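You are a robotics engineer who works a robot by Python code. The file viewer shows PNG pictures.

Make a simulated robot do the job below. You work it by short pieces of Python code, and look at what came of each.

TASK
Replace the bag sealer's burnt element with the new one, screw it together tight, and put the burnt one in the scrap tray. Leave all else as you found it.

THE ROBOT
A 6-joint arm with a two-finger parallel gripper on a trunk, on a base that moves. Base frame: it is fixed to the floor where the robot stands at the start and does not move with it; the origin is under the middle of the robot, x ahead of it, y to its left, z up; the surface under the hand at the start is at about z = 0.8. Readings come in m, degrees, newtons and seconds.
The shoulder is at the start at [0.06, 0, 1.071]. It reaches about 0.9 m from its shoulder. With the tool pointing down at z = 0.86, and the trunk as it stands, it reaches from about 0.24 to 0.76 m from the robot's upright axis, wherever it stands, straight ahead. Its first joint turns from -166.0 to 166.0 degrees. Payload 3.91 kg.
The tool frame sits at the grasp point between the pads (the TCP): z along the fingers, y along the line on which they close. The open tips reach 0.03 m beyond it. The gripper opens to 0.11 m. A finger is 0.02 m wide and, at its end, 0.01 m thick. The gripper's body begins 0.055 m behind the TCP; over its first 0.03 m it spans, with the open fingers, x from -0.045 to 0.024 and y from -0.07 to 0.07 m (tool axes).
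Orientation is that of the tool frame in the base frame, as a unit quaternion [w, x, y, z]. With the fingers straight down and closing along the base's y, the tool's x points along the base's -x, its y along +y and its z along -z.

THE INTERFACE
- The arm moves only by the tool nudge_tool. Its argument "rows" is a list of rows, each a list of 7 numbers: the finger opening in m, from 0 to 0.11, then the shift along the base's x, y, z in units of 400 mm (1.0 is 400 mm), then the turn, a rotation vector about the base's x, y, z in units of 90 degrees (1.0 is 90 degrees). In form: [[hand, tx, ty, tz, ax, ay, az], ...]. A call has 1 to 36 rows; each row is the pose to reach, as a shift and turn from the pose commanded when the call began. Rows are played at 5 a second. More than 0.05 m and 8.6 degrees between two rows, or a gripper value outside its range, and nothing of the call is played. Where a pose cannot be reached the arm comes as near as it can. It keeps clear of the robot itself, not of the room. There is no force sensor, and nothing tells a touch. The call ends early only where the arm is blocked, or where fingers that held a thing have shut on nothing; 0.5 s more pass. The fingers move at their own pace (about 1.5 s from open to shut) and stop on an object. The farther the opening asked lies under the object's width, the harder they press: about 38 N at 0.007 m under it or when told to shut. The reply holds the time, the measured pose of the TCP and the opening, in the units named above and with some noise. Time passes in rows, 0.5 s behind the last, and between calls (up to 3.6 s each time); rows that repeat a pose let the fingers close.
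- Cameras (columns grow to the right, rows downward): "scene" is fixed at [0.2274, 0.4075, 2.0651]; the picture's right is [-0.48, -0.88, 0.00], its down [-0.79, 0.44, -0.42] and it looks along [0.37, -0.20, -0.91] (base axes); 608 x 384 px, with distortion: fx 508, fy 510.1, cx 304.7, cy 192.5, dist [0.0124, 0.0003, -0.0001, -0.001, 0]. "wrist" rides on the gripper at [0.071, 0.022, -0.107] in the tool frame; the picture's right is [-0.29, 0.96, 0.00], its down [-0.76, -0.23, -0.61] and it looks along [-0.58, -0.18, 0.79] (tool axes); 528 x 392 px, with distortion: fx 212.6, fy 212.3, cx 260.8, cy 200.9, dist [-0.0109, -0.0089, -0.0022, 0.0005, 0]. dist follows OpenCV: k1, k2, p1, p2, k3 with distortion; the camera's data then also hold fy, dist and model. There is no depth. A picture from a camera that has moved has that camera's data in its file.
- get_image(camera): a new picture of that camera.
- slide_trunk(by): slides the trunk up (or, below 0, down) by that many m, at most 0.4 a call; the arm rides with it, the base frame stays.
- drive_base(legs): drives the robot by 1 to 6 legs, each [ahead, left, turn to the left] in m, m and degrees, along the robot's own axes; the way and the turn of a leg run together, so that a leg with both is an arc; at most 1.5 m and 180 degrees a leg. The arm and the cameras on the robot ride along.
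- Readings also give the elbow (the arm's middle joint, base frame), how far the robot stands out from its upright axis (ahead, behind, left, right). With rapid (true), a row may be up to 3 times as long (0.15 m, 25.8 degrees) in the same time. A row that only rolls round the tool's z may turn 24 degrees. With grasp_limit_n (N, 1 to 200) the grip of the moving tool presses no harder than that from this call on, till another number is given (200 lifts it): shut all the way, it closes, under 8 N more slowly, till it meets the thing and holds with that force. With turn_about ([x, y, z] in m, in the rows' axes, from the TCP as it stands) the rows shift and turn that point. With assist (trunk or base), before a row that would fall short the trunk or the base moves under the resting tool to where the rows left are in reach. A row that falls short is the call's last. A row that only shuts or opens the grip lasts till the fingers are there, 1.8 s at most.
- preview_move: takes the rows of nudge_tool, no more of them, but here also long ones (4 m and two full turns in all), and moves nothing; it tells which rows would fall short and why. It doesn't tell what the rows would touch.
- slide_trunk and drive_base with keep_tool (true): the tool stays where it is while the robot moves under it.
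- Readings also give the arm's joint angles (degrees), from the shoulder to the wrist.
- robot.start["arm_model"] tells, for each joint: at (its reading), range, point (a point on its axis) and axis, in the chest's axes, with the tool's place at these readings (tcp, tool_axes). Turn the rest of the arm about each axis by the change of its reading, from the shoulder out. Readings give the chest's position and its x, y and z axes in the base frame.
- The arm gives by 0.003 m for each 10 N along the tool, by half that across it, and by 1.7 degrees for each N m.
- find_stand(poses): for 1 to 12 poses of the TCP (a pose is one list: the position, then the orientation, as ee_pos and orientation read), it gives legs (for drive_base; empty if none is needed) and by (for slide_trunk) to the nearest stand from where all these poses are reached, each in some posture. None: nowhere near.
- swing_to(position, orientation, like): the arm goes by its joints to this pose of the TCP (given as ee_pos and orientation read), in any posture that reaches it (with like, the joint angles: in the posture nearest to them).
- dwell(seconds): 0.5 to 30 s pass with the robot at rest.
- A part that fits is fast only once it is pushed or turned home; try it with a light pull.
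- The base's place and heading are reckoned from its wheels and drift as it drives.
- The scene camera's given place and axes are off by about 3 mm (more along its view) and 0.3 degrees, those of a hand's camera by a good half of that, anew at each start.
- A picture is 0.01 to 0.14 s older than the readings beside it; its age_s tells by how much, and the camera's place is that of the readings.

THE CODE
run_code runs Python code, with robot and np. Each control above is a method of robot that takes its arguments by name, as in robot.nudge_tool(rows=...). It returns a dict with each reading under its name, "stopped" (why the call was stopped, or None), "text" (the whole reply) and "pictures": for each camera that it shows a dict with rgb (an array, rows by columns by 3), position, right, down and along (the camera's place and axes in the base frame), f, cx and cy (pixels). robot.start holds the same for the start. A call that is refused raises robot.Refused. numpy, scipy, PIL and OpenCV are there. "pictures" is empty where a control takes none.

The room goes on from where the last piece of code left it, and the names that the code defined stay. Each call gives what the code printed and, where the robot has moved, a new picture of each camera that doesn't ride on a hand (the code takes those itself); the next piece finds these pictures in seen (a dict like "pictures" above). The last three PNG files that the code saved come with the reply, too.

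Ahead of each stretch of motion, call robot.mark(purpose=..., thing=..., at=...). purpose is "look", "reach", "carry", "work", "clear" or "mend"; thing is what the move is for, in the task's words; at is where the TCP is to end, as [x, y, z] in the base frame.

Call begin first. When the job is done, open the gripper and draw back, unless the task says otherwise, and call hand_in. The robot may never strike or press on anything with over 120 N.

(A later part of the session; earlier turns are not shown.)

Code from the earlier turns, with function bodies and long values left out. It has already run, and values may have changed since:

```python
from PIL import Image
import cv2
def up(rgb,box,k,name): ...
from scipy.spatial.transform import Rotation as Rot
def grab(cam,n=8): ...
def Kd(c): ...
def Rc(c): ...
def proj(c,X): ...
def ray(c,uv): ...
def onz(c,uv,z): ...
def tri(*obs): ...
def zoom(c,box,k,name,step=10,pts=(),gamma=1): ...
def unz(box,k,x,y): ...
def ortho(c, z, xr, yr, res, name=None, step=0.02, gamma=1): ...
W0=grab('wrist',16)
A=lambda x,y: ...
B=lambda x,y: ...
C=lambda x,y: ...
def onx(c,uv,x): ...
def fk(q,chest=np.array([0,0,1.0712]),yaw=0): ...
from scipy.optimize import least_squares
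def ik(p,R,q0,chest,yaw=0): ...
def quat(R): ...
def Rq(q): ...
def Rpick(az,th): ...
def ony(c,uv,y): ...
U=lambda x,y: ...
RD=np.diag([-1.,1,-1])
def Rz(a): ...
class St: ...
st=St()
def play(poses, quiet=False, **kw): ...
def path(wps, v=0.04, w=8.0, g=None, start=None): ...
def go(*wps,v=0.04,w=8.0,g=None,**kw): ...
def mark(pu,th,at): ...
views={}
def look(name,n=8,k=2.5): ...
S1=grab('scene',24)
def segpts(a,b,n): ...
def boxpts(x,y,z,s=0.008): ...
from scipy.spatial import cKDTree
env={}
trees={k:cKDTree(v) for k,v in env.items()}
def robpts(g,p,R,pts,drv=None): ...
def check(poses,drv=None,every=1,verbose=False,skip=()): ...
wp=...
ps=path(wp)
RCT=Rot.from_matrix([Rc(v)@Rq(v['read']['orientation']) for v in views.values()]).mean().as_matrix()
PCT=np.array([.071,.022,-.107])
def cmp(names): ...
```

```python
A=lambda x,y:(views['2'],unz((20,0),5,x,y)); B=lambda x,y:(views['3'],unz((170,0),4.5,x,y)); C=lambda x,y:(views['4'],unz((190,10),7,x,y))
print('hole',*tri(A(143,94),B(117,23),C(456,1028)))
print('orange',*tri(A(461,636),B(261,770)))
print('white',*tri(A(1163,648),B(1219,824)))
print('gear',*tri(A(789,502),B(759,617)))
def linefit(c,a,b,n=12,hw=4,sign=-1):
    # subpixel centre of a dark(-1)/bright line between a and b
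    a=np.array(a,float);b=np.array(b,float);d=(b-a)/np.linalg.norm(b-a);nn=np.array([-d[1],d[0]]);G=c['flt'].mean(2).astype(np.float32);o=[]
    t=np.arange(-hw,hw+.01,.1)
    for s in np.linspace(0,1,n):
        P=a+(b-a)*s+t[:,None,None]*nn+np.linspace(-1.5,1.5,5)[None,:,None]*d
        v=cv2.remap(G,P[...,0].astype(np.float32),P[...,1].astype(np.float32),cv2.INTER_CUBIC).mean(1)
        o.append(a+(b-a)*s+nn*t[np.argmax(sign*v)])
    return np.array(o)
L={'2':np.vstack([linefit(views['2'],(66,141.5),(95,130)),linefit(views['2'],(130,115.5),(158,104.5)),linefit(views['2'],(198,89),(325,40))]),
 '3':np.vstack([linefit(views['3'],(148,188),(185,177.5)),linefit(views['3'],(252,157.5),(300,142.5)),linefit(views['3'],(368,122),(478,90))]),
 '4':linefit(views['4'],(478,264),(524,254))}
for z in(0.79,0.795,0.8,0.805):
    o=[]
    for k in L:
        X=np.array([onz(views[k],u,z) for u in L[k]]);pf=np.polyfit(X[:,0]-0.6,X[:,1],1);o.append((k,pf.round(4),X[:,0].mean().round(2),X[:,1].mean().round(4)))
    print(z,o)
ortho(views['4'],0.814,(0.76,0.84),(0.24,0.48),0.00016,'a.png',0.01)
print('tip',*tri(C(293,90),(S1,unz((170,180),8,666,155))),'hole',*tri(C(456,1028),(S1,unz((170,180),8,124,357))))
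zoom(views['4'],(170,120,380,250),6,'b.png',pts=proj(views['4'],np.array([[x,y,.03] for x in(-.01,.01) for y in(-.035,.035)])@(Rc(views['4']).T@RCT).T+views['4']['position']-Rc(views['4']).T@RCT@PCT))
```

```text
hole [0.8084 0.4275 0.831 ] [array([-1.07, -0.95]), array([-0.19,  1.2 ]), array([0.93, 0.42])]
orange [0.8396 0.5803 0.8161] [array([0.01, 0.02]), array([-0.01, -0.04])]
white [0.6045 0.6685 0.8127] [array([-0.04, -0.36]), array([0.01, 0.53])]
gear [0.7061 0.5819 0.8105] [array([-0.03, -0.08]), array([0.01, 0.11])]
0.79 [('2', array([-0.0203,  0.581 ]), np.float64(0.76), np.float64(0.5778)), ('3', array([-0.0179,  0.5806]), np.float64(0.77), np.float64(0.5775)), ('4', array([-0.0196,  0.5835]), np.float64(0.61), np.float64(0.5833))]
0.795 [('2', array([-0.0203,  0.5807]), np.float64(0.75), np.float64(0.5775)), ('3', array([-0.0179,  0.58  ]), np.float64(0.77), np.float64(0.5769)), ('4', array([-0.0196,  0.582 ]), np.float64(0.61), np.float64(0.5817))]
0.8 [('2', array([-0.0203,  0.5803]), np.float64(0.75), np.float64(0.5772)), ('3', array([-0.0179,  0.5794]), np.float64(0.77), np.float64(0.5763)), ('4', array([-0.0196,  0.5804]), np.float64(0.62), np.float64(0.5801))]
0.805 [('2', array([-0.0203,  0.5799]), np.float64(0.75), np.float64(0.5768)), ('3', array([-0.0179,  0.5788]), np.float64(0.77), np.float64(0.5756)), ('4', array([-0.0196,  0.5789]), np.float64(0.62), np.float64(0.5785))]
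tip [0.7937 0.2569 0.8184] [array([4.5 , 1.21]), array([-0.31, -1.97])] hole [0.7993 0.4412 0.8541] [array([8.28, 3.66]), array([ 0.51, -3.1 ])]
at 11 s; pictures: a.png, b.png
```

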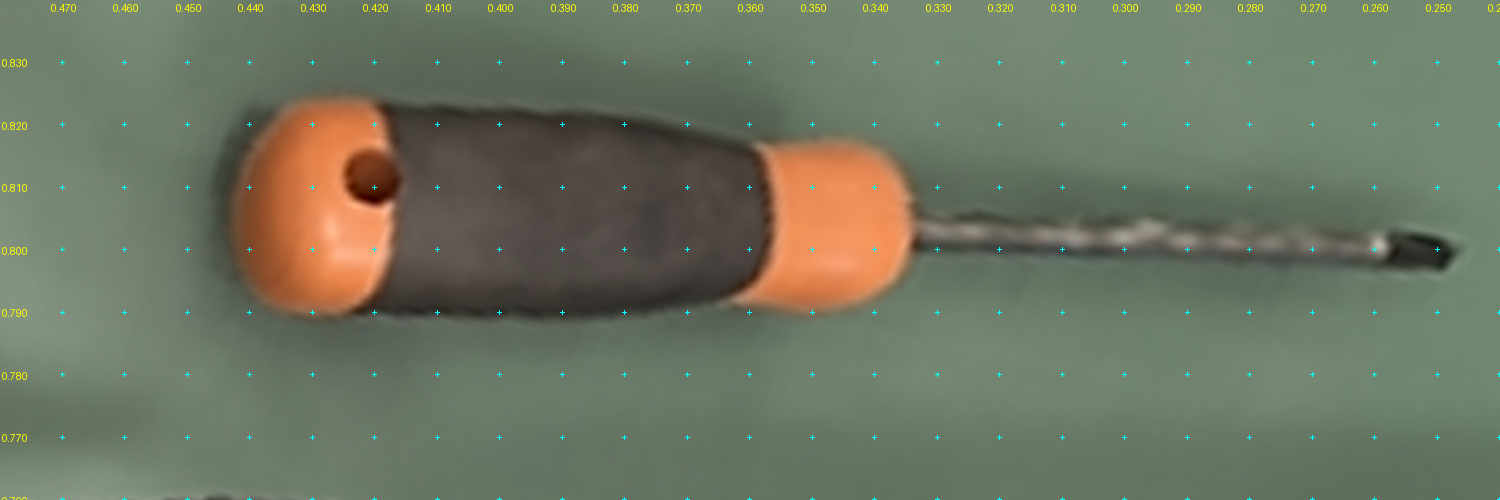

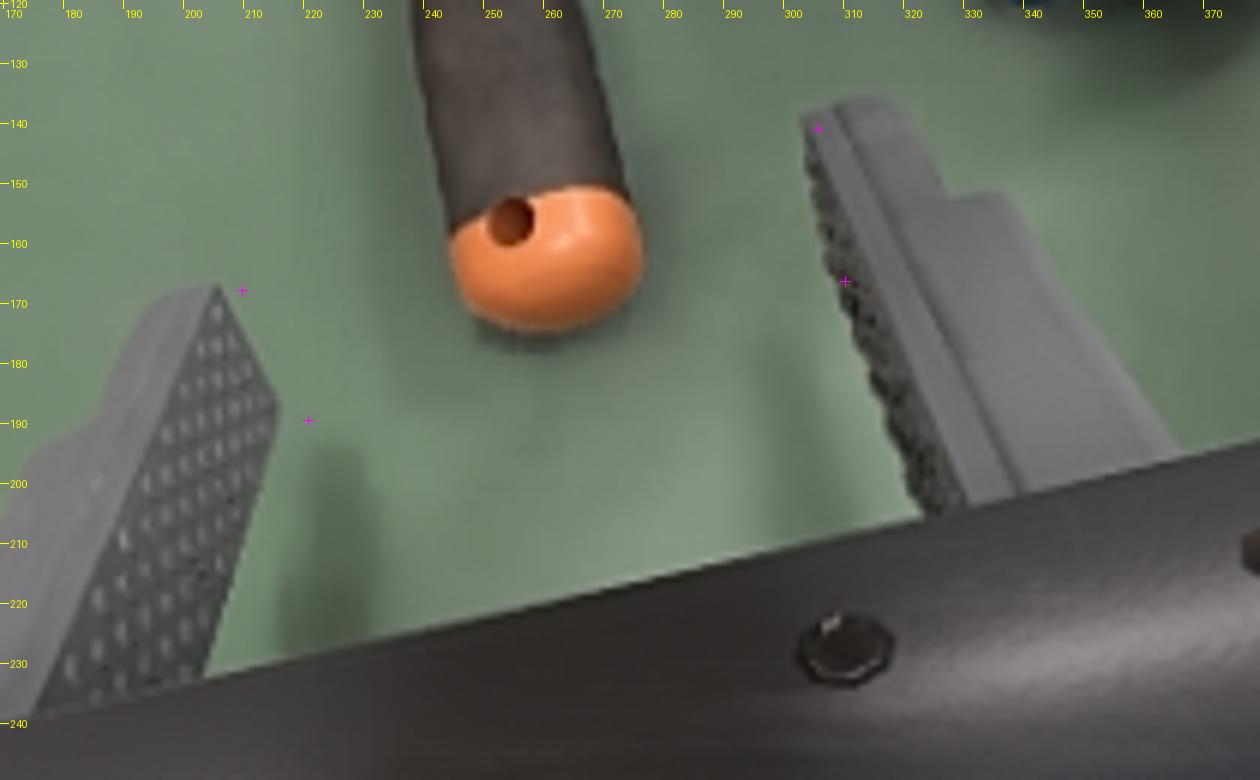

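```python
fobs=[([.01,-.035,.03],unz((170,120),6,218,285)),([-.01,-.035,.03],unz((170,120),6,279,405)),([.01,.035,.03],unz((170,120),6,800,118)),
([.01,-.055,.03],unz((110,100),7,500,520)),([-.01,-.055,.03],unz((110,100),7,585,655)),([.01,.055,.03],unz((280,40),6,325,542))]
INTR={k:W0[k] for k in('f','fy','cx','cy','dist')}
def camat(p,R,m):
    Rm=Rot.from_rotvec(m[3:6]).as_matrix()@RCT@R.T
    return dict(INTR,position=p+R@(PCT+m[:3]),right=Rm[0],down=Rm[1],along=Rm[2])
def f(m):
    c=camat(np.zeros(3),np.eye(3),m)
    return np.r_[np.concatenate([proj(c,X)[0]-u for X,u in fobs])/0.7,m[:3]/0.0017,m[3:]/np.radians(.17)]
res=least_squares(f,np.zeros(6),x_scale=1e-3);MNT=res.x;print(MNT[:3]*1e3,np.degrees(MNT[3:]),res.fun.round(1))
def toolpose(v):
    Rt=Rc(v).T@RCT;return v['position']-Rt@PCT,Rt
def fix(v,pose=None):
    o=dict(v);o.update(camat(*(pose or toolpose(v)),MNT));return o
V={k:fix(views[k]) for k in '234'}
A=lambda x,y:(V['2'],unz((20,0),5,x,y)); B=lambda x,y:(V['3'],unz((170,0),4.5,x,y)); C=lambda x,y:(V['4'],unz((190,10),7,x,y))
print('hole',*tri(A(143,94),B(117,23),C(456,1028)))
print('orange',*tri(A(461,636),B(261,770)));print('card corner',onz(*A(778,770),.8))
for z in(0.795,0.8,0.805):
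    print(z,[np.polyfit(*(np.array([onz(V[k],u,z) for u in L[k]])[:,:2]-[.6,0]).T,1) for k in L])
for z in (.812,.816): print(onz(*C(293,90),z),onz(*C(381,533),z),onz(*C(491,1025),z),onz(*C(505,1157),z))
```

```text
[-2.4136  1.8112  0.9817] [ 0.0663 -0.1006  0.0705] [-0.3 -1.4  1.4  1.7 -0.5 -0.7 -0.2 -1.1  0.8  1.6 -0.5  0.2 -1.4  1.1
  0.6  0.4 -0.6  0.4]
hole [0.8061 0.4308 0.8311] [array([-1.54, -1.44]), array([-0.08,  0.9 ]), array([1.03, 1.26])]
orange [0.8375 0.5833 0.8152] [array([-0.14, -0.3 ]), array([0.07, 0.44])]
card corner [0.7672 0.6708 0.8   ]
0.795 [array([-0.0183,  0.5837]), array([-0.0162,  0.5819]), array([-0.0189,  0.5825])]
0.8 [array([-0.0183,  0.5833]), array([-0.0162,  0.5813]), array([-0.0189,  0.5809])]
0.805 [array([-0.0183,  0.5829]), array([-0.0162,  0.5807]), array([-0.0189,  0.5794])]
[0.797  0.2499 0.812 ] [0.8016 0.3369 0.812 ] [0.8042 0.4232 0.812 ] [0.8072 0.4441 0.812 ]
[0.7967 0.2545 0.816 ] [0.8011 0.3399 0.816 ] [0.8037 0.4247 0.816 ] [0.8066 0.4452 0.816 ]
at 11 s; pictures: none, as the robot has not moved
```

```python
st.p=st.p+np.array([0.0009,-0.001,0.003])
env0={k:v.copy() for k,v in env.items()}
def setenv(dx,dy,dth,c=(0.7,0.4,0)):
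    for k,v in env0.items(): env[k]=(v-c)@Rz(dth).T+c+[dx,dy,0];trees[k]=cKDTree(env[k])
setenv(0.004,-0.016,-1.0)
PG=np.array([0.804,0.421,0.8255]);RG=Rpick(-92.3,27)
ps=path([([0.803,0.432,0.85],Rpick(-92.3,30)),(PG,RG)],v=0.022,w=5,g=0.056);check(ps)
play(ps);c=look('5');cmp('5')
```

```text
7 rows; ikerr 0.0000 qmin [ -6.  73.   0.  31. -64.  79. -68.] qmax [ -4.  89.   0.  40. -47.  82. -61.] dq [0. 3. 0. 2. 4. 1. 2.]
   [(('fing', 'table'), 0.003, 6), (('body', 'table'), 0.01, 6), (('wrist', 'rings'), 0.015, 6), (('wrist', 'cardL'), 0.02, 6), (('body', 'rings'), 0.02, 6), (('fore', 'cardL'), 0.023, 6)]
t 12.7 cmd [0.804  0.421  0.8255] err mm [-0.6  0.2 -1.5] deg [ 0.19  0.25 -0.23] w 0.0559 q [-3.9, 88.7, 0.0, 30.5, -63.3, 82.1, -61.4] stop None
5 ee [-0.6  0.2 -1.5] [ 0.19  0.25 -0.23] cam [ 0.7 -0.7 -0.6] [ 0.02  0.23 -0.29] fk [-0.2  0.   0. ] [ 0.11  0.25 -0.28] [0.1125, 0.5641, 1.0712]
at 13 s; pictures: scene, w_5.png
```

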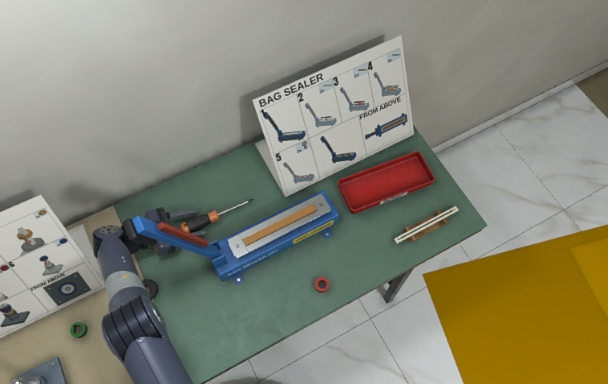

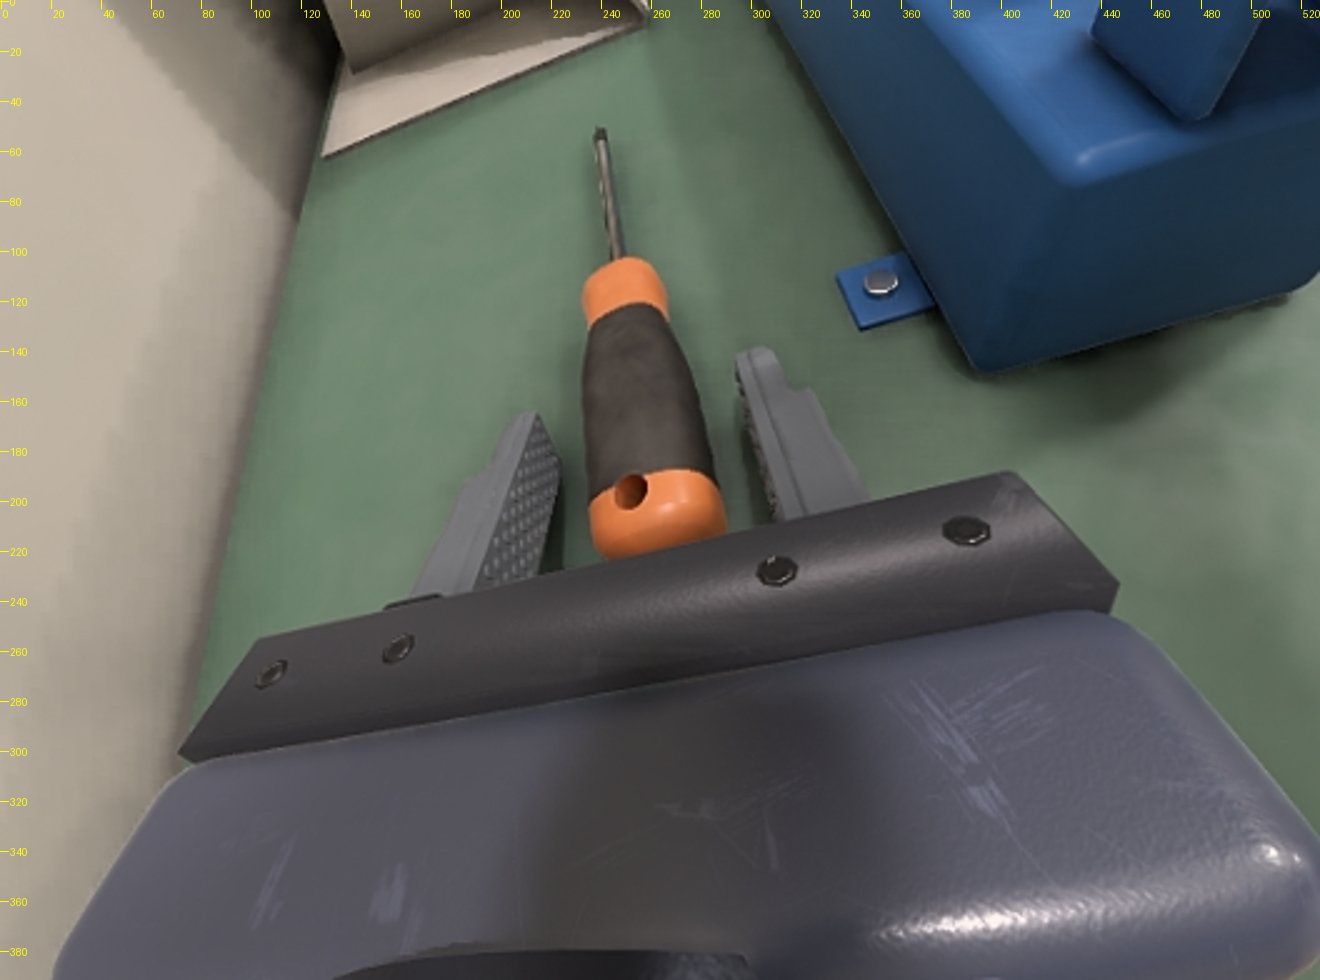

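```python
zoom(views['5'],(200,40,380,230),6,'a.png')
zoom(views['5'],(225,42,255,72),25,'b.png',5)
zoom(views['4'],(217,14,247,44),25,'c.png',5)
```

```text
at 13 s; pictures: a.png, b.png, c.png
```

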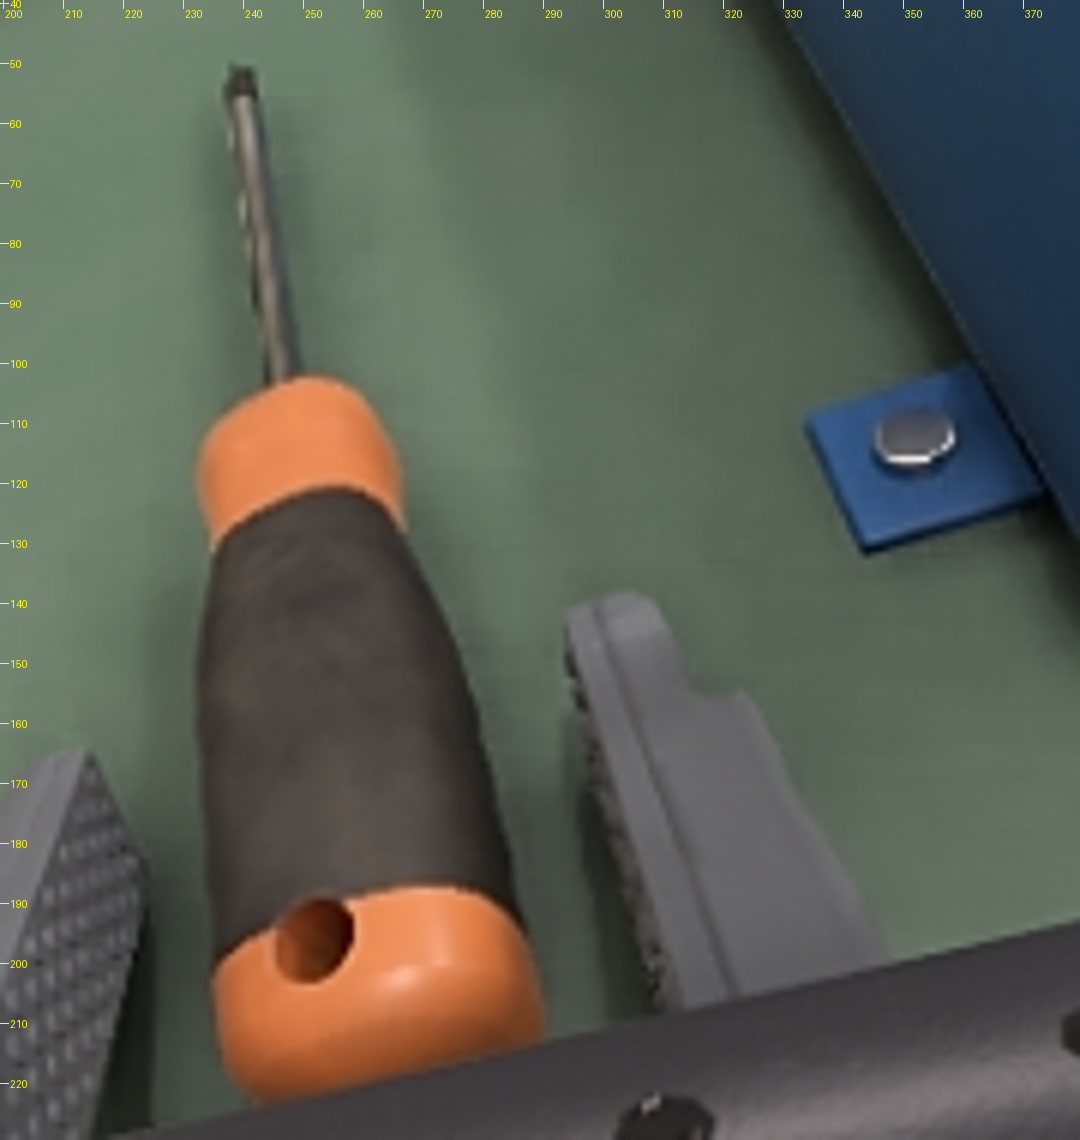

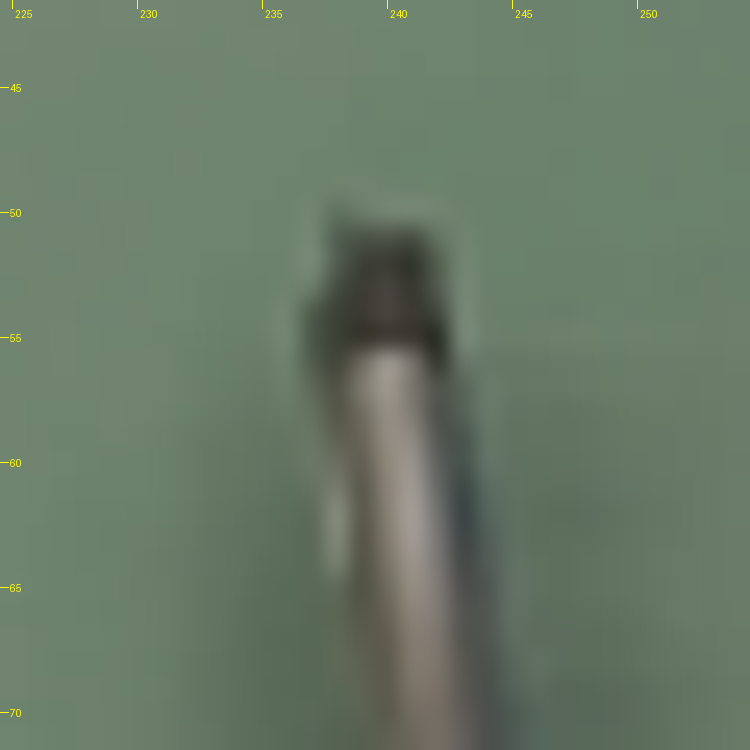

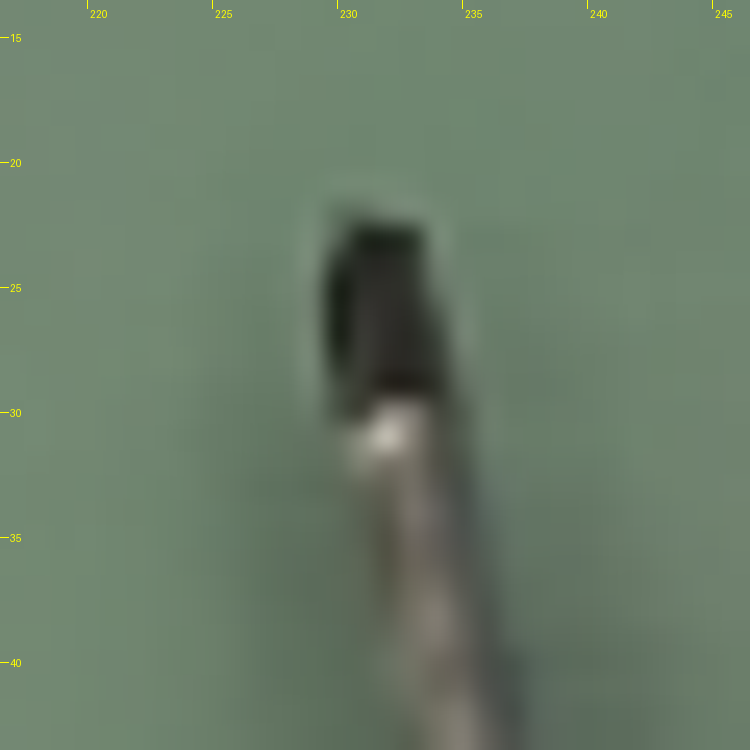

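```python
MN0=MNT.copy()
for MNT in (np.zeros(6),MN0,MN0*[0.3,1,0.3,1,1,1]):
    V={k:fix(views[k]) for k in '2345'}
    D=lambda x,y:(V['5'],unz((200,40),6,x,y))
    p5,R5=toolpose(V['5'])
    for n,o in [('hole',(C(456,1028),D(315,940))),('tip',((V['4'],[231.5,22.6]),(V['5'],[239.5,50.9]))),('bolt',(C(891,574),D(915,432))),('tab',(C(851,677),D(866,550))),('tab2',(C(812,542),D(806,415)))]:
        X,e=tri(*o);print(n,X,e,R5.T@(X-p5))
    print('card',*tri((V['4'],[123.2,22.5]),(V['5'],[128.3,62.2])))
```

```text
hole [0.8082 0.4285 0.8358] [array([ 0.28, -0.21]), array([-0.52,  0.35])] [ 0.0059 -0.0031 -0.0124]
tip [0.7989 0.2449 0.8114] [array([ 0.1 , -0.04]), array([-0.12,  0.04])] [ 0.0677 -0.0022  0.1625]
bolt [0.7291 0.3701 0.8107] [array([-0.15, -0.05]), array([0.23, 0.07])] [0.0114 0.0732 0.0543]
tab [0.7387 0.3822 0.8071] [array([-0.24, -0.09]), array([0.39, 0.12])] [0.0026 0.0641 0.0448]
tab2 [0.738  0.3578 0.8064] [array([-0.11, -0.03]), array([0.16, 0.03])] [0.013  0.0637 0.0668]
card [0.951  0.1606 0.8073] [array([ 0.48, -0.52]), array([-0.6 ,  0.45])]
hole [0.8054 0.4315 0.8375] [array([ 0.41, -0.31]), array([-0.78,  0.52])] [ 0.0088 -0.0021 -0.0166]
tip [0.797  0.2473 0.8094] [array([ 0.14, -0.05]), array([-0.17,  0.05])] [ 0.0677 -0.0021  0.1603]
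bolt [0.7276 0.3721 0.8095] [array([-0.36, -0.13]), array([0.57, 0.16])] [0.012  0.0728 0.0523]
tab [0.7372 0.3843 0.8063] [array([-0.46, -0.17]), array([0.74, 0.22])] [0.0035 0.0637 0.0425]
tab2 [0.7365 0.36   0.8054] [array([-0.28, -0.07]), array([0.43, 0.08])] [0.0137 0.0633 0.0645]
card [0.9489 0.1624 0.8044] [array([ 0.62, -0.66]), array([-0.77,  0.58])]
hole [0.8058 0.4299 0.8368] [array([ 0.31, -0.24]), array([-0.59,  0.39])] [ 0.0072 -0.0026 -0.0142]
tip [0.797  0.2461 0.8107] [array([ 0.12, -0.04]), array([-0.15,  0.05])] [ 0.0677 -0.0022  0.1615]
bolt [0.7273 0.371  0.8104] [array([-0.24, -0.09]), array([0.37, 0.11])] [0.0116 0.0731 0.0535]
tab [0.7369 0.3831 0.807 ] [array([-0.34, -0.12]), array([0.54, 0.16])] [0.0029 0.0639 0.0439]
tab2 [0.7362 0.3588 0.8062] [array([-0.18, -0.04]), array([0.27, 0.05])] [0.0133 0.0636 0.0658]
card [0.949  0.1616 0.806 ] [array([ 0.55, -0.59]), array([-0.69,  0.51])]
at 13 s; pictures: none, as the robot has not moved
```

```python
r=play([(0.0,st.p,st.R)]);c=look('6',k=0);cmp('6')
zoom(views['6'],(200,40,380,230),6,'a.png')
assert 0.02<r['gripper_width']<0.04
mark('carry','screwdriver',[0.672,0.354,1.06])
go(([0.803,0.44,0.90],Rpick(-92.3,38)),v=0.025,w=5);c=look('7',k=0);cmp('7')
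zoom(views['7'],(200,40,380,230),6,'b.png')
```

```text
t 13.5 cmd [0.804  0.421  0.8255] err mm [-0.9  0.2 -1.1] deg [-0.04 -0.02 -0.06] w 0.0327 q [-4.0, 88.7, 0.0, 30.7, -63.5, 82.0, -60.9] stop None
6 ee [-0.9  0.2 -1.1] [-0.04 -0.02 -0.06] cam [-0.1  0.6 -0.3] [-0.08  0.08 -0.31] fk [-0.4  0.8 -0.5] [-0.05 -0.05 -0.23] [0.1124, 0.5641, 1.0712]
t 15.0 cmd [0.803 0.44  0.9  ] err mm [ 0.5 -0.2 -6.4] deg [-0.54  0.32 -0.02] w 0.0001 q [-3.7, 76.2, 0.0, 38.5, -53.4, 79.6, -67.1] stop stopped in row 6: the held thing left the tool; the commanded pose is now the measured one
time: 15.0
ee_pos: [0.8035, 0.4398, 0.8936]
orientation: [-0.321, -0.622, 0.646, -0.305]
gripper_width: 0.0001
joint angles: [-3.7, 76.2, 0.0, 38.5, -53.4, 79.6, -67.1]
elbow: [0.5146, 0.5828, 1.1878]
joints allow a turn about the tool's z of: [240.0, -100.0]
trunk travel left (down, up): [-0.511, 0.079]
robot x, y, heading: [0.1097, 0.5637, -0.6]
stands out: [0.753, 0.296, 0.296, 0.296]
chest position: [0.1123, 0.564, 1.0712]
chest axes: [[1.0, -0.0056, -0.0014], [0.0056, 1.0, -0.0004], [0.0014, 0.0004, 1.0]]
stopped in row 6: the held thing left the tool; the commanded pose is now the measured one
Traceback (most recent call last):
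  File "code18", line 6, in <module>
    go(([0.803,0.44,0.90],Rpick(-92.3,38)),v=0.025,w=5);c=look('7',k=0);cmp('7')
    ~~^^^^^^^^^^^^^^^^^^^^^^^^^^^^^^^^^^^^^^^^^^^^^^^^^
  File "code7", line 30, in go
    def go(*wps,v=0.04,w=8.0,g=None,**kw): return play(path(wps,v,w,g),**kw)
                                                  ~~~~^^^^^^^^^^^^^^^^^^^^^^
  File "code7", line 18, in play
    if r['stopped']: print(r['text']); raise RuntimeError('stopped')
                                       ^^^^^^^^^^^^^^^^^^^^^^^^^^^^^
RuntimeError: stopped
at 15 s; pictures: scene, a.png
```

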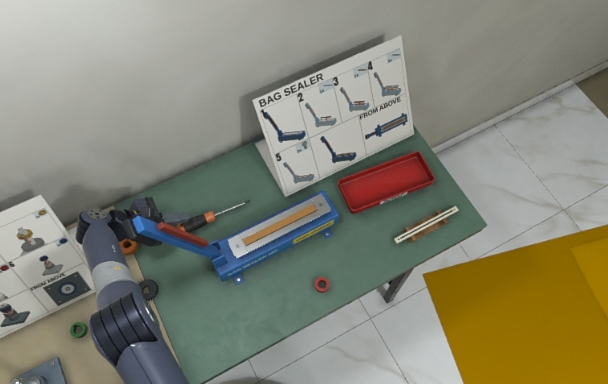

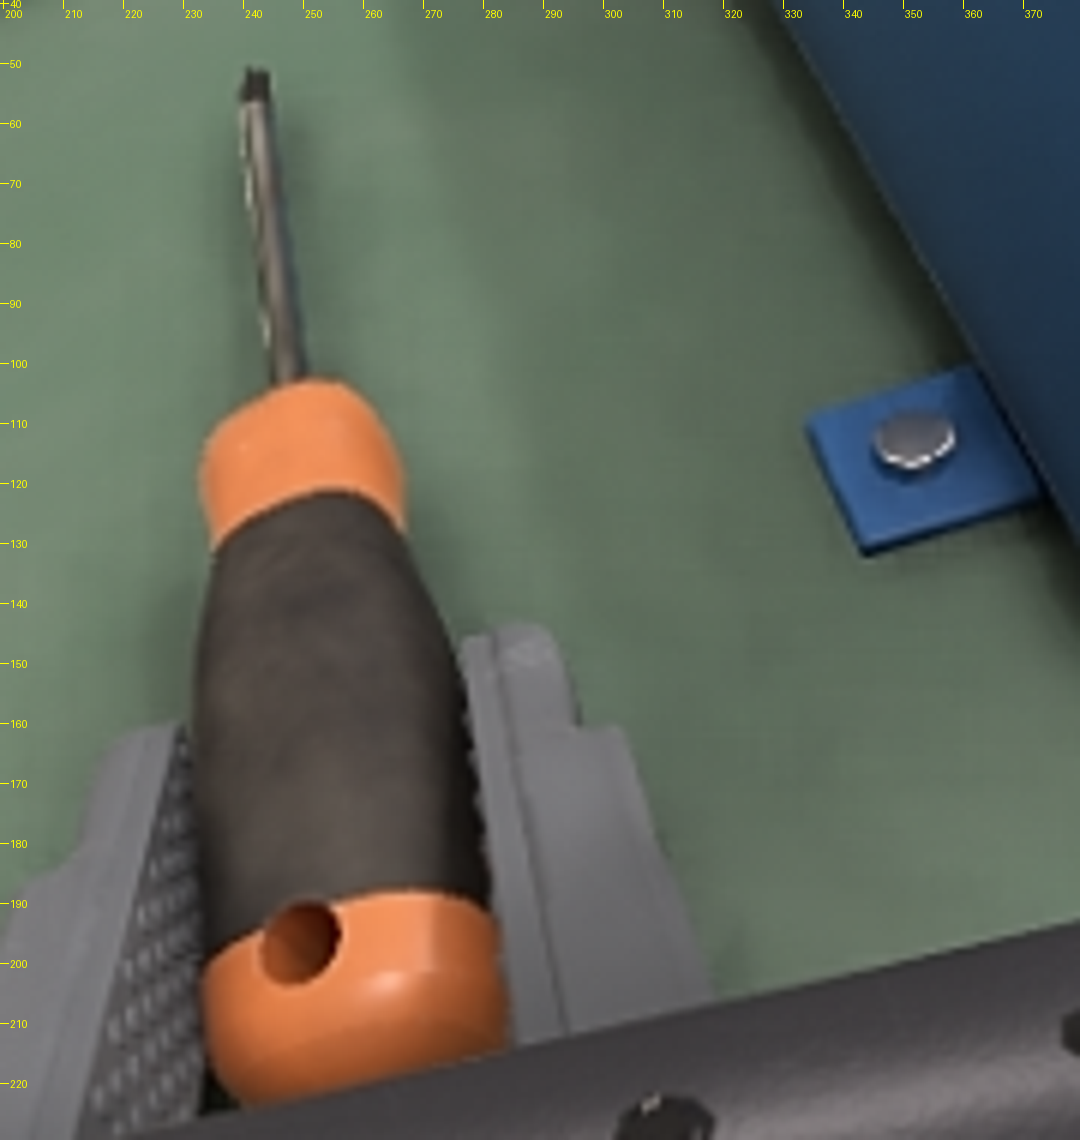

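```python
def resync(r):
    st.last=r;st.p=np.array(r['ee_pos']);st.R=Rq(r['orientation'])
resync(st.last)
c=look('7',n=12);cmp('7')
zoom(c,(190,0,400,200),6,'a.png')
S=grab('scene',12);zoom(S,(150,185,270,250),10,'b.png')
```

```text
7 ee [0. 0. 0.] [0. 0. 0.] cam [ 0.  -1.3  0.8] [-0.1  -0.    0.11] fk [-1.  -1.5  0.8] [0.02 0.01 0.04] [0.1123, 0.564, 1.0712]
at 15 s; pictures: w_7.png, a.png, b.png
```

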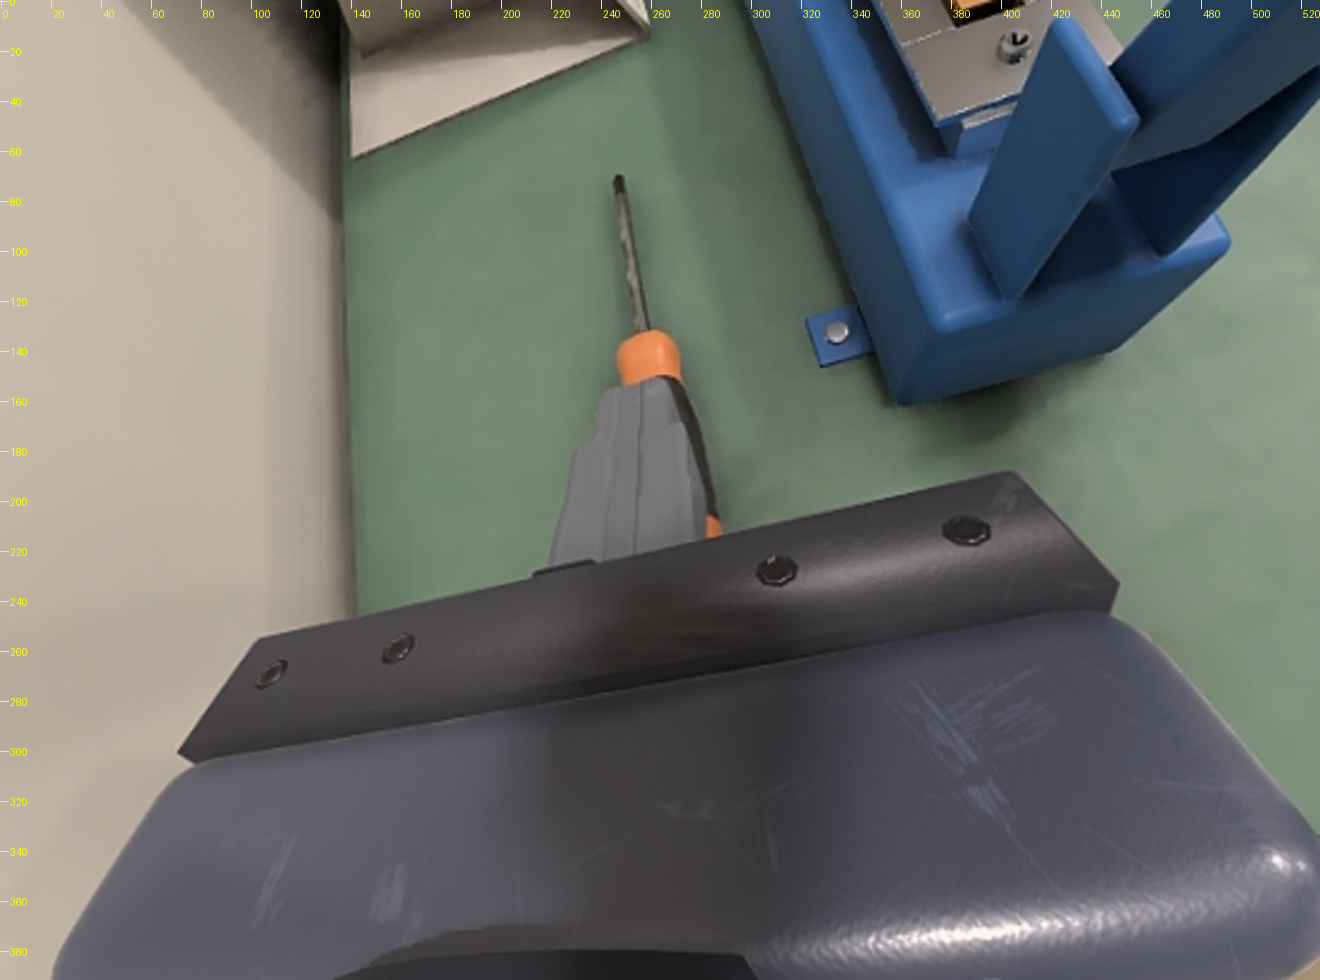

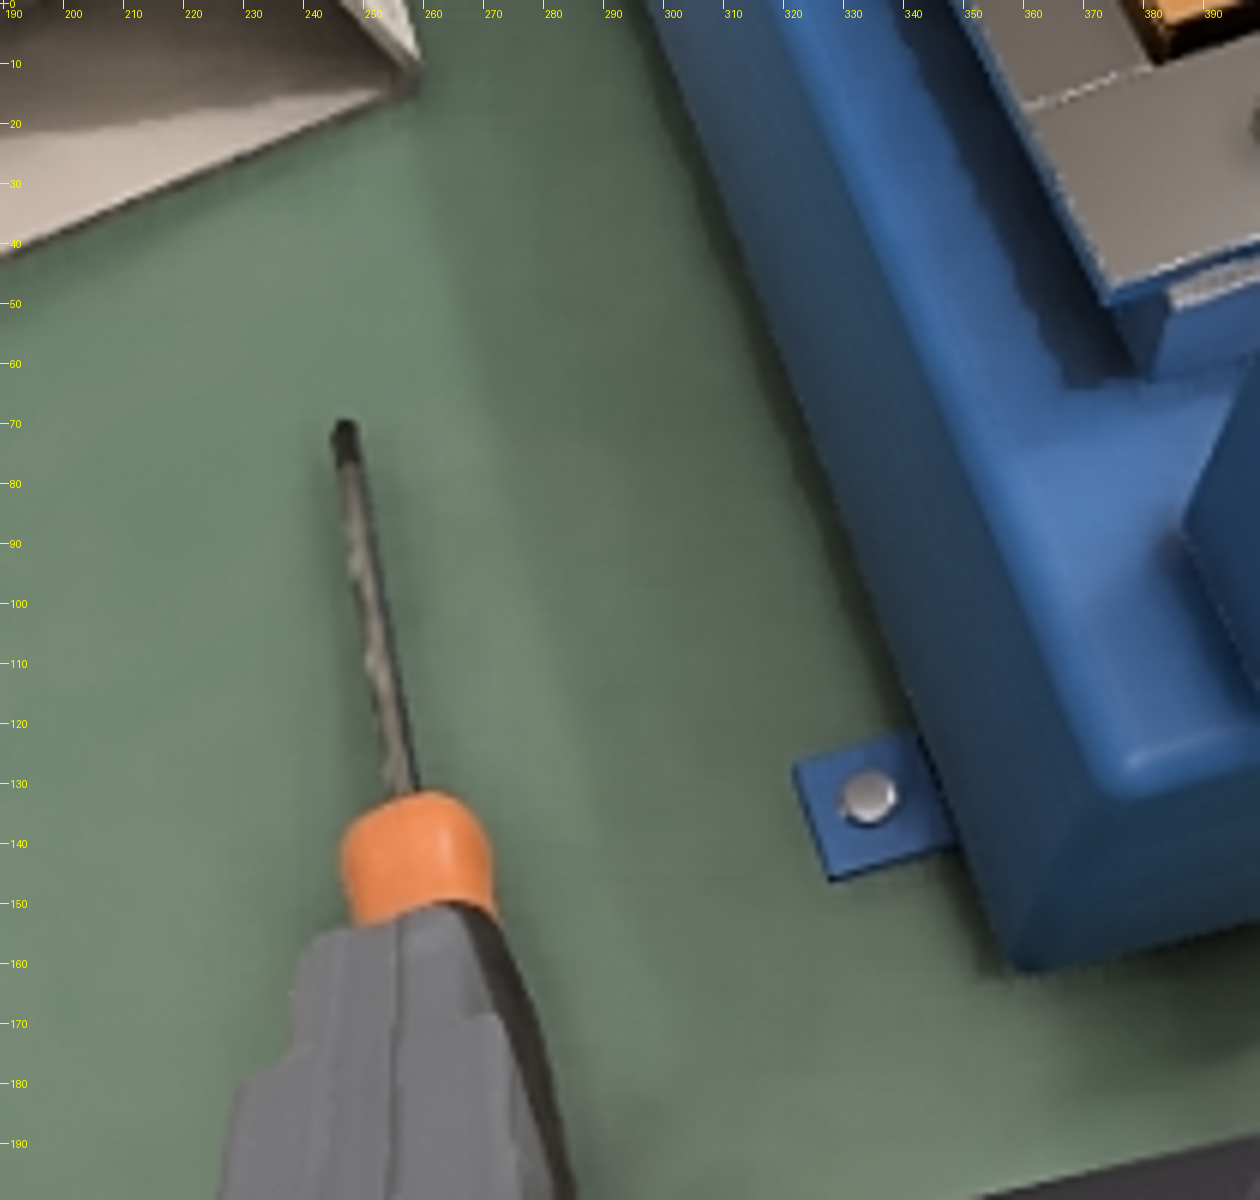

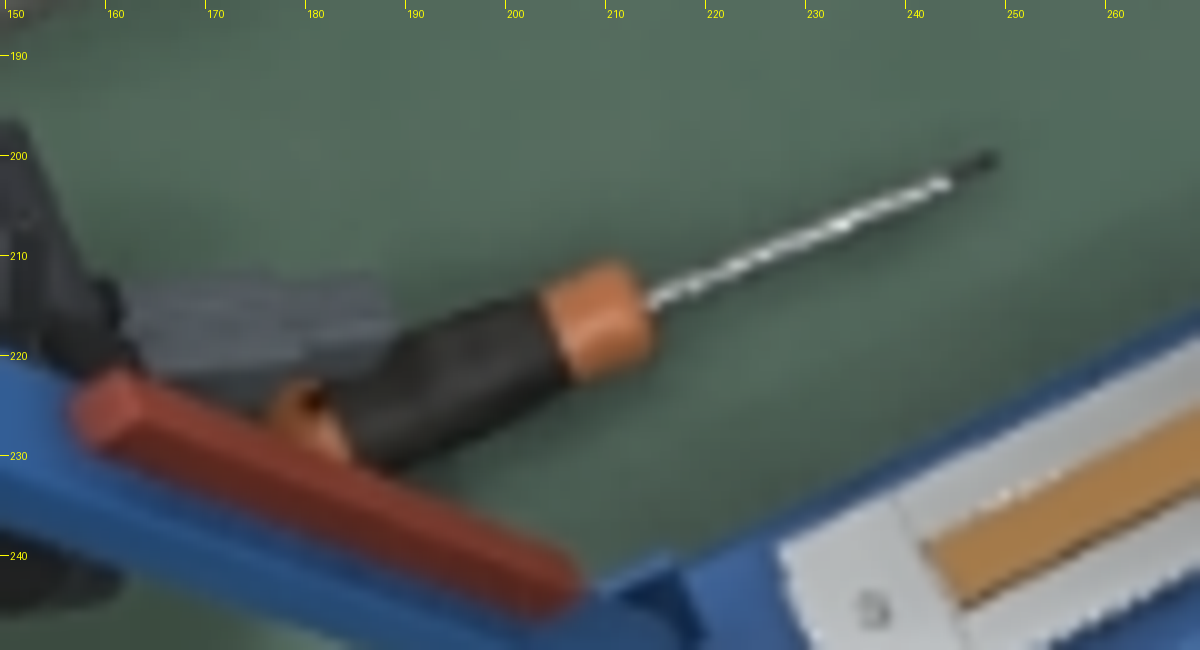

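```python
MNT=MN0*[0.3,1,0.3,1,1,1]
V={k:fix(views[k]) for k in '234567'}
E=lambda x,y:(V['7'],unz((190,0),6,x,y))
for n,o in [('bolt',(C(891,574),D(915,432),E(870,795))),('tab',(C(851,677),D(866,550),E(831,880))),('tab2',(C(812,542),D(806,415),E(793,764))),('card',((V['4'],[123.2,22.5]),(V['5'],[128.3,62.2]),(V['7'],[140.3,62.8])))]:
    print(n,*tri(*o))
def plane(c,o,ex,ey,a,b,res):
    u=np.arange(-a,a,res);v=np.arange(b,-b,-res);Uu,Vv=np.meshgrid(u,v)
    X=np.array(o)+Uu.reshape(-1,1)*np.array(ex)+Vv.reshape(-1,1)*np.array(ey);uv=proj(c,X).astype(np.float32)
    return cv2.remap(c['rgb'],uv[:,0].reshape(Uu.shape),uv[:,1].reshape(Uu.shape),cv2.INTER_CUBIC)
def gridon(im,step):
    im=im.copy();h,w=im.shape[:2]
    for i in np.arange((h/2)%step,h,step):
        for j in np.arange((w/2)%step,w,step): cv2.drawMarker(im,(int(j),int(i)),(0,255,255),cv2.MARKER_CROSS,5)
    cv2.drawMarker(im,(w//2,h//2),(255,0,255),cv2.MARKER_CROSS,9)
    return im
X,e=tri(C(425,642),D(320,487));print(X,e)
X2,e=tri(C(530,988),D(410,887),A(215,55));print(X2,e)
Image.fromarray(np.vstack([np.hstack([gridon(plane(V[k],[0.802,X[1],0.817],[-1,0,0],[0,0,1],.025,.025,.0001),50) for k in '456']),np.hstack([gridon(plane(V[k],[0.804,X2[1],0.817],[-1,.04,0],[0,0,1],.025,.025,.0001),50) for k in '235'])])).save('a.png')
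zoom(views['7'],(360,0,440,70),12,'b.png')
```

```text
bolt [0.7269 0.3707 0.8101] [array([-0.  , -0.23]), array([0.66, 0.05]), array([-0.45,  0.16])]
tab [0.7363 0.3818 0.8053] [array([-0.14, -0.54]), array([0.55, 0.19]), array([-0.22,  0.4 ])]
tab2 [0.7359 0.358  0.8053] [array([-0.05, -0.32]), array([0.35, 0.05]), array([-0.2 ,  0.26])]
card [0.9495 0.1608 0.8057] [array([ 0.41, -0.72]), array([-0.71,  0.51]), array([0.15, 0.12])]
[0.7973 0.3676 0.8289] [array([ 0.25, -0.09]), array([-0.38,  0.12])]
[0.7965 0.4196 0.8127] [array([0.66, 1.01]), array([5.19, 7.19]), array([-5.86, -4.02])]
at 15 s; pictures: a.png, b.png
```

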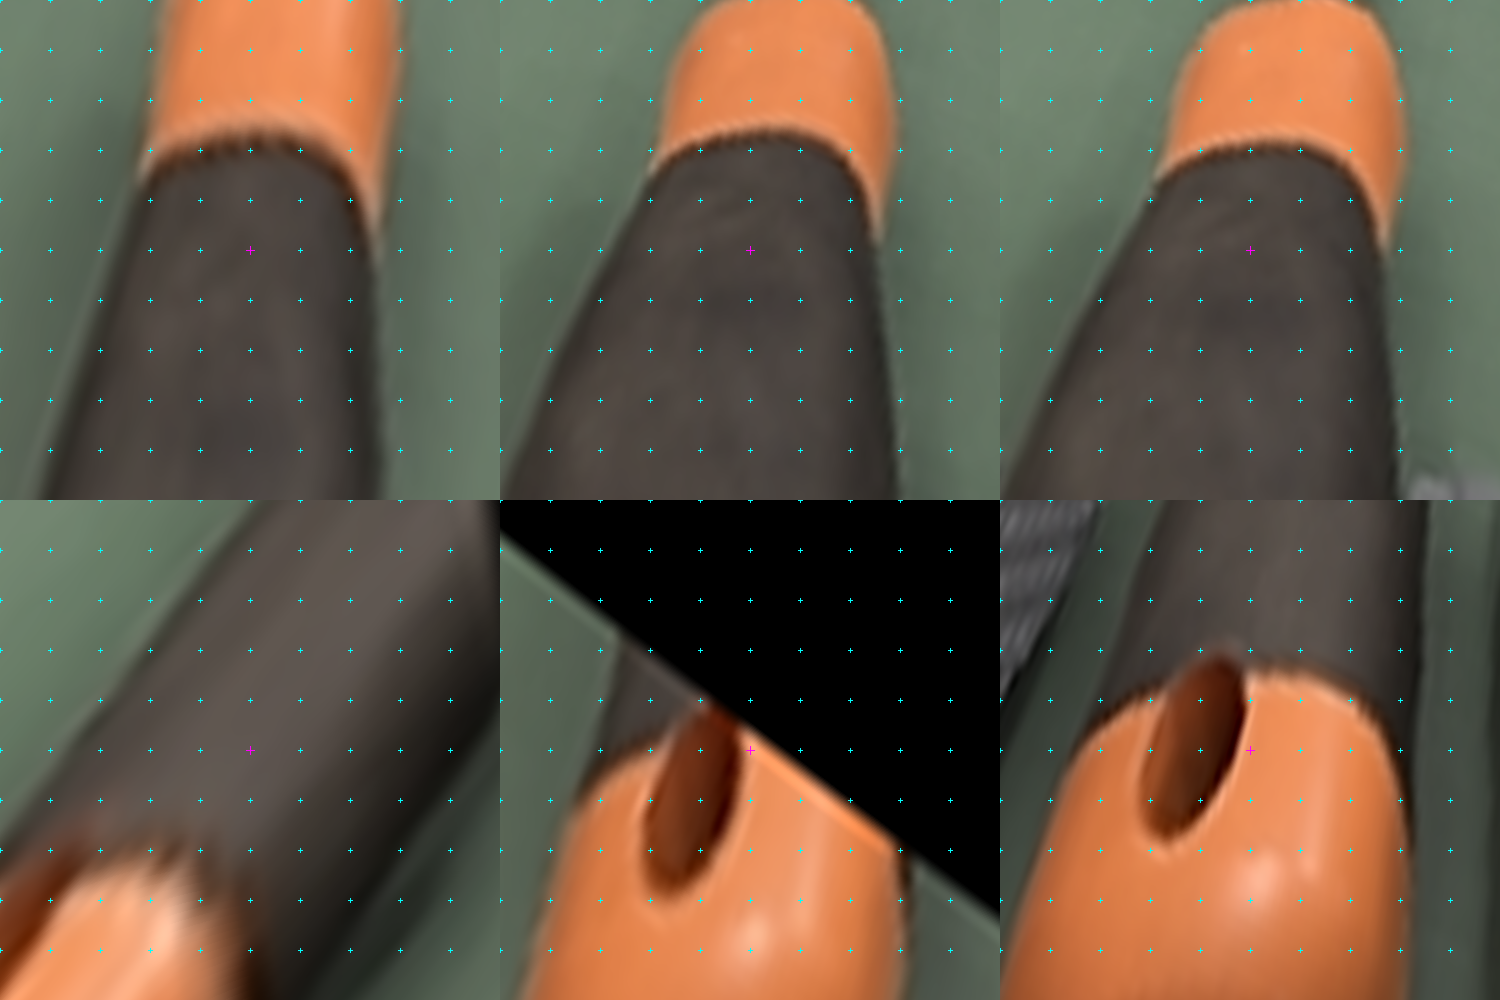

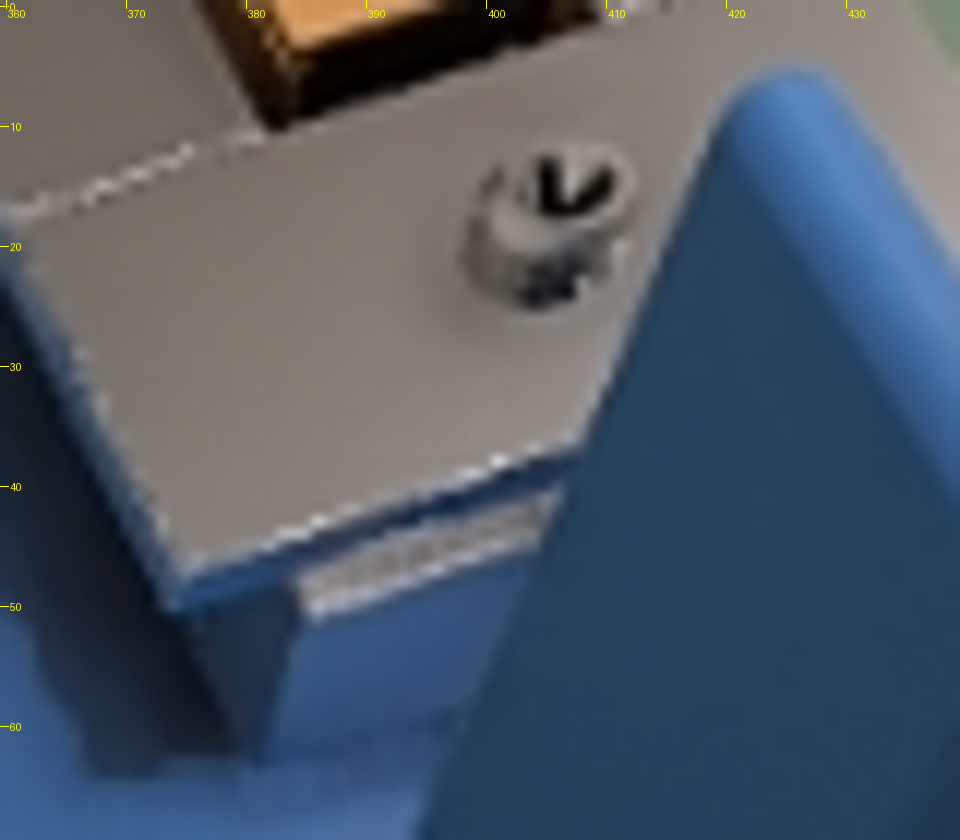

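```python
for ch in (np.array([0.11,0.2,1.0712]),np.array([0.11,0.15,1.0712]),np.array([0.11,0.2,1.14])):
  for y,az in((0.5,0),(0.52,10)):
    print(ch,y,az);q=[-45,40,0,100,0,40,-135]
    for th in(90,70,50,30,15,0):
        q,e=ik(np.array([0.46,y,0.83]),Rpick(az,th),q,ch);print('  ',th,q.round(),round(e,4))
print(robot.find_stand(poses=[[0.46,0.5,0.82]+quat(Rpick(0,0)),[0.672,0.115,1.05]+quat(RD),[0.672,0.354,1.05]+quat(RD),[0.66,-0.09,0.85]+quat(RD),[0.8,0.41,0.84]+quat(RD)])['text'])
print(onz(*E(345,420),.812),onz(*E(404,795),.816),onz(*E(418,870),.816))
```

```text
[0.11   0.2    1.0712] 0.5 0
   90 [ -46.   49.    0.   97.    0.   34. -134.] 0.0
   70 [-54.  48.   0. 106. -49.  21. -81.] 0.0
   50 [-62.  52.   0. 111. -96.  35. -27.] 0.0
   30 [ -69.   62.    0.  111. -106.   58.   -8.] 0.0
   15 [ -73.   71.    0.  107. -107.   74.   -2.] 0.0
   0 [ -74.   80.    0.  102. -106.   90.    2.] 0.0
[0.11   0.2    1.0712] 0.52 10
   90 [ -48.   51.    0.   94.    0.   36. -142.] 0.0
   70 [-54.  49.   0. 104. -48.  19. -91.] 0.0
   50 [ -62.   52.    0.  111. -108.   32.  -25.] 0.0
   30 [ -68.   62.    0.  112. -119.   57.   -6.] 0.0
   15 [ -72.   71.    0.  110. -119.   75.    0.] 0.0
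   0 [ -73.   80.    0.  104. -117.   92.    4.] 0.0
[0.11   0.15   1.0712] 0.5 0
   90 [ -50.   52.    0.   89.    0.   38. -130.] 0.0
   70 [-58.  51.   0.  97. -41.  26. -86.] 0.0
   50 [-66.  55.   0. 102. -84.  36. -38.] 0.0
   30 [-72.  63.   0. 102. -99.  56. -17.] 0.0
   15 [ -75.   71.    0.   99. -102.   73.  -10.] 0.0
   0 [ -76.   80.    0.   94. -104.   88.   -6.] 0.0
[0.11   0.15   1.0712] 0.52 10
   90 [ -52.   54.    0.   86.    0.   40. -138.] 0.0
   70 [-58.  51.   0.  96. -39.  24. -97.] 0.0
   50 [-65.  54.   0. 102. -94.  32. -38.] 0.0
   30 [ -71.   63.    0.  104. -111.   54.  -15.] 0.0
   15 [ -74.   71.    0.  102. -114.   72.   -7.] 0.0
   0 [ -75.   80.    0.   96. -115.   88.   -4.] 0.0
[0.11 0.2  1.14] 0.5 0
   90 [ -46.   60.    0.   95.    0.   26. -134.] 0.0
   70 [-54.  59.   0. 103. -71.  17. -58.] 0.0
   50 [ -62.   65.    0.  106. -107.   36.  -14.] 0.0
   30 [ -69.   74.    0.  104. -110.   59.   -2.] 0.0
   15 [ -73.   82.    0.  100. -108.   76.    2.] 0.0
   0 [ -74.   91.    0.   93. -106.   91.    4.] 0.0
[0.11 0.2  1.14] 0.52 10
   90 [ -48.   60.    0.   92.    0.   28. -142.] 0.0
   70 [-54.  60.   0. 101. -73.  14. -65.] 0.0
   50 [ -62.   65.    0.  106. -119.   35.  -12.] 0.0
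   30 [ -68.   74.    0.  106. -122.   60.   -0.] 0.0
   15 [ -72.   83.    0.  102. -119.   77.    4.] 0.0
   0 [ -73.   92.    0.   95. -117.   93.    6.] 0.0
legs: [[0.15, -0.3, 0.0]]
by: 0.0
[0.7969 0.2551 0.812 ] [0.803  0.3459 0.816 ] [0.8038 0.3614 0.816 ]
at 15 s; pictures: scene
```

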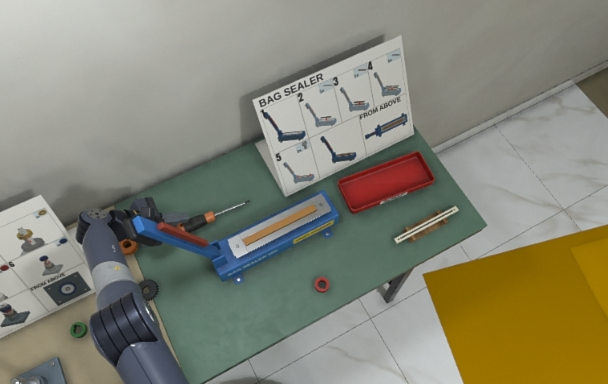

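```python
ps=path([([0.798,0.49,0.92],Rpick(-92,46)),([0.785,0.575,0.94],Rpick(-92,73)),([0.72,0.63,0.965],Rpick(-92,87)),([0.62,0.635,1.0],Rpick(-92,90)),([0.55,0.62,1.02],Rpick(-92,90))],g=0.058);check(ps)
mark('mend','screwdriver',[0.80,0.40,0.835])
play(ps)
r=robot.drive_base(legs=[[0.012,-0.385,0]]);print(r['text'])
def sync(r):
    st.last=r;c=grab('wrist',1);p1,R1=toolpose(c);ax=np.array(r['chest axes']).T
    p,R,_=fk(r['joint angles'],np.zeros(3));p=ax@p+r['chest position'];R=ax@R
    st.p=(p+p1+r['ee_pos'])/3;st.R=Rot.from_matrix([R,R1,Rq(r['orientation'])]).mean().as_matrix()
sync(r);c=look('8');cmp('8')
```

```text
14 rows; ikerr 0.0000 qmin [ -9.  22.   0.  39. -51.  60. -79.] qmax [ -4.  75.   0.  98.  -0.  80. -68.] dq [1. 6. 0. 8. 8. 4. 2.]
   [(('cam', 'lever'), 0.043, 9), (('body', 'cardL'), 0.043, 5), (('elbow', 'lever'), 0.047, 0), (('wrist', 'cardL'), 0.054, 0), (('fing', 'body'), 0.056, 0), (('fore', 'lever'), 0.057, 5)]
t 18.6 cmd [0.55 0.62 1.02] err mm [-3.1 -0.5  0.1] deg [-0.08 -0.08 -0.11] w 0.0576 q [-8.8, 21.5, 0.0, 98.7, -0.1, 59.7, -79.4] stop None
time: 21.1
ee_pos: [0.5566, 0.2368, 1.0214]
orientation: [0.001, -0.692, 0.722, -0.001]
gripper_width: 0.0576
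joint angles: [-8.8, 21.5, 0.0, 98.6, -0.1, 59.7, -79.4]
elbow: [0.285, 0.1967, 1.4225]
trunk travel left (down, up): [-0.511, 0.079]
robot x, y, heading: [0.1185, 0.1879, -0.4]
stands out: [0.494, 0.296, 0.296, 0.296]
chest position: [0.1194, 0.1844, 1.0711]
chest axes: [[0.9999, -0.0113, -0.0005], [0.0113, 0.9999, -0.0009], [0.0005, 0.0009, 1.0]]
8 ee [-0.3 -0.   0. ] [ 0.09  0.01 -0.01] cam [ 0.5 -0.2 -0.2] [-0.11  0.03 -0.01] fk [-0.1  0.2  0.2] [ 0.01 -0.04  0.02] [0.1194, 0.1844, 1.0711]
at 21 s; pictures: scene, w_8.png
```

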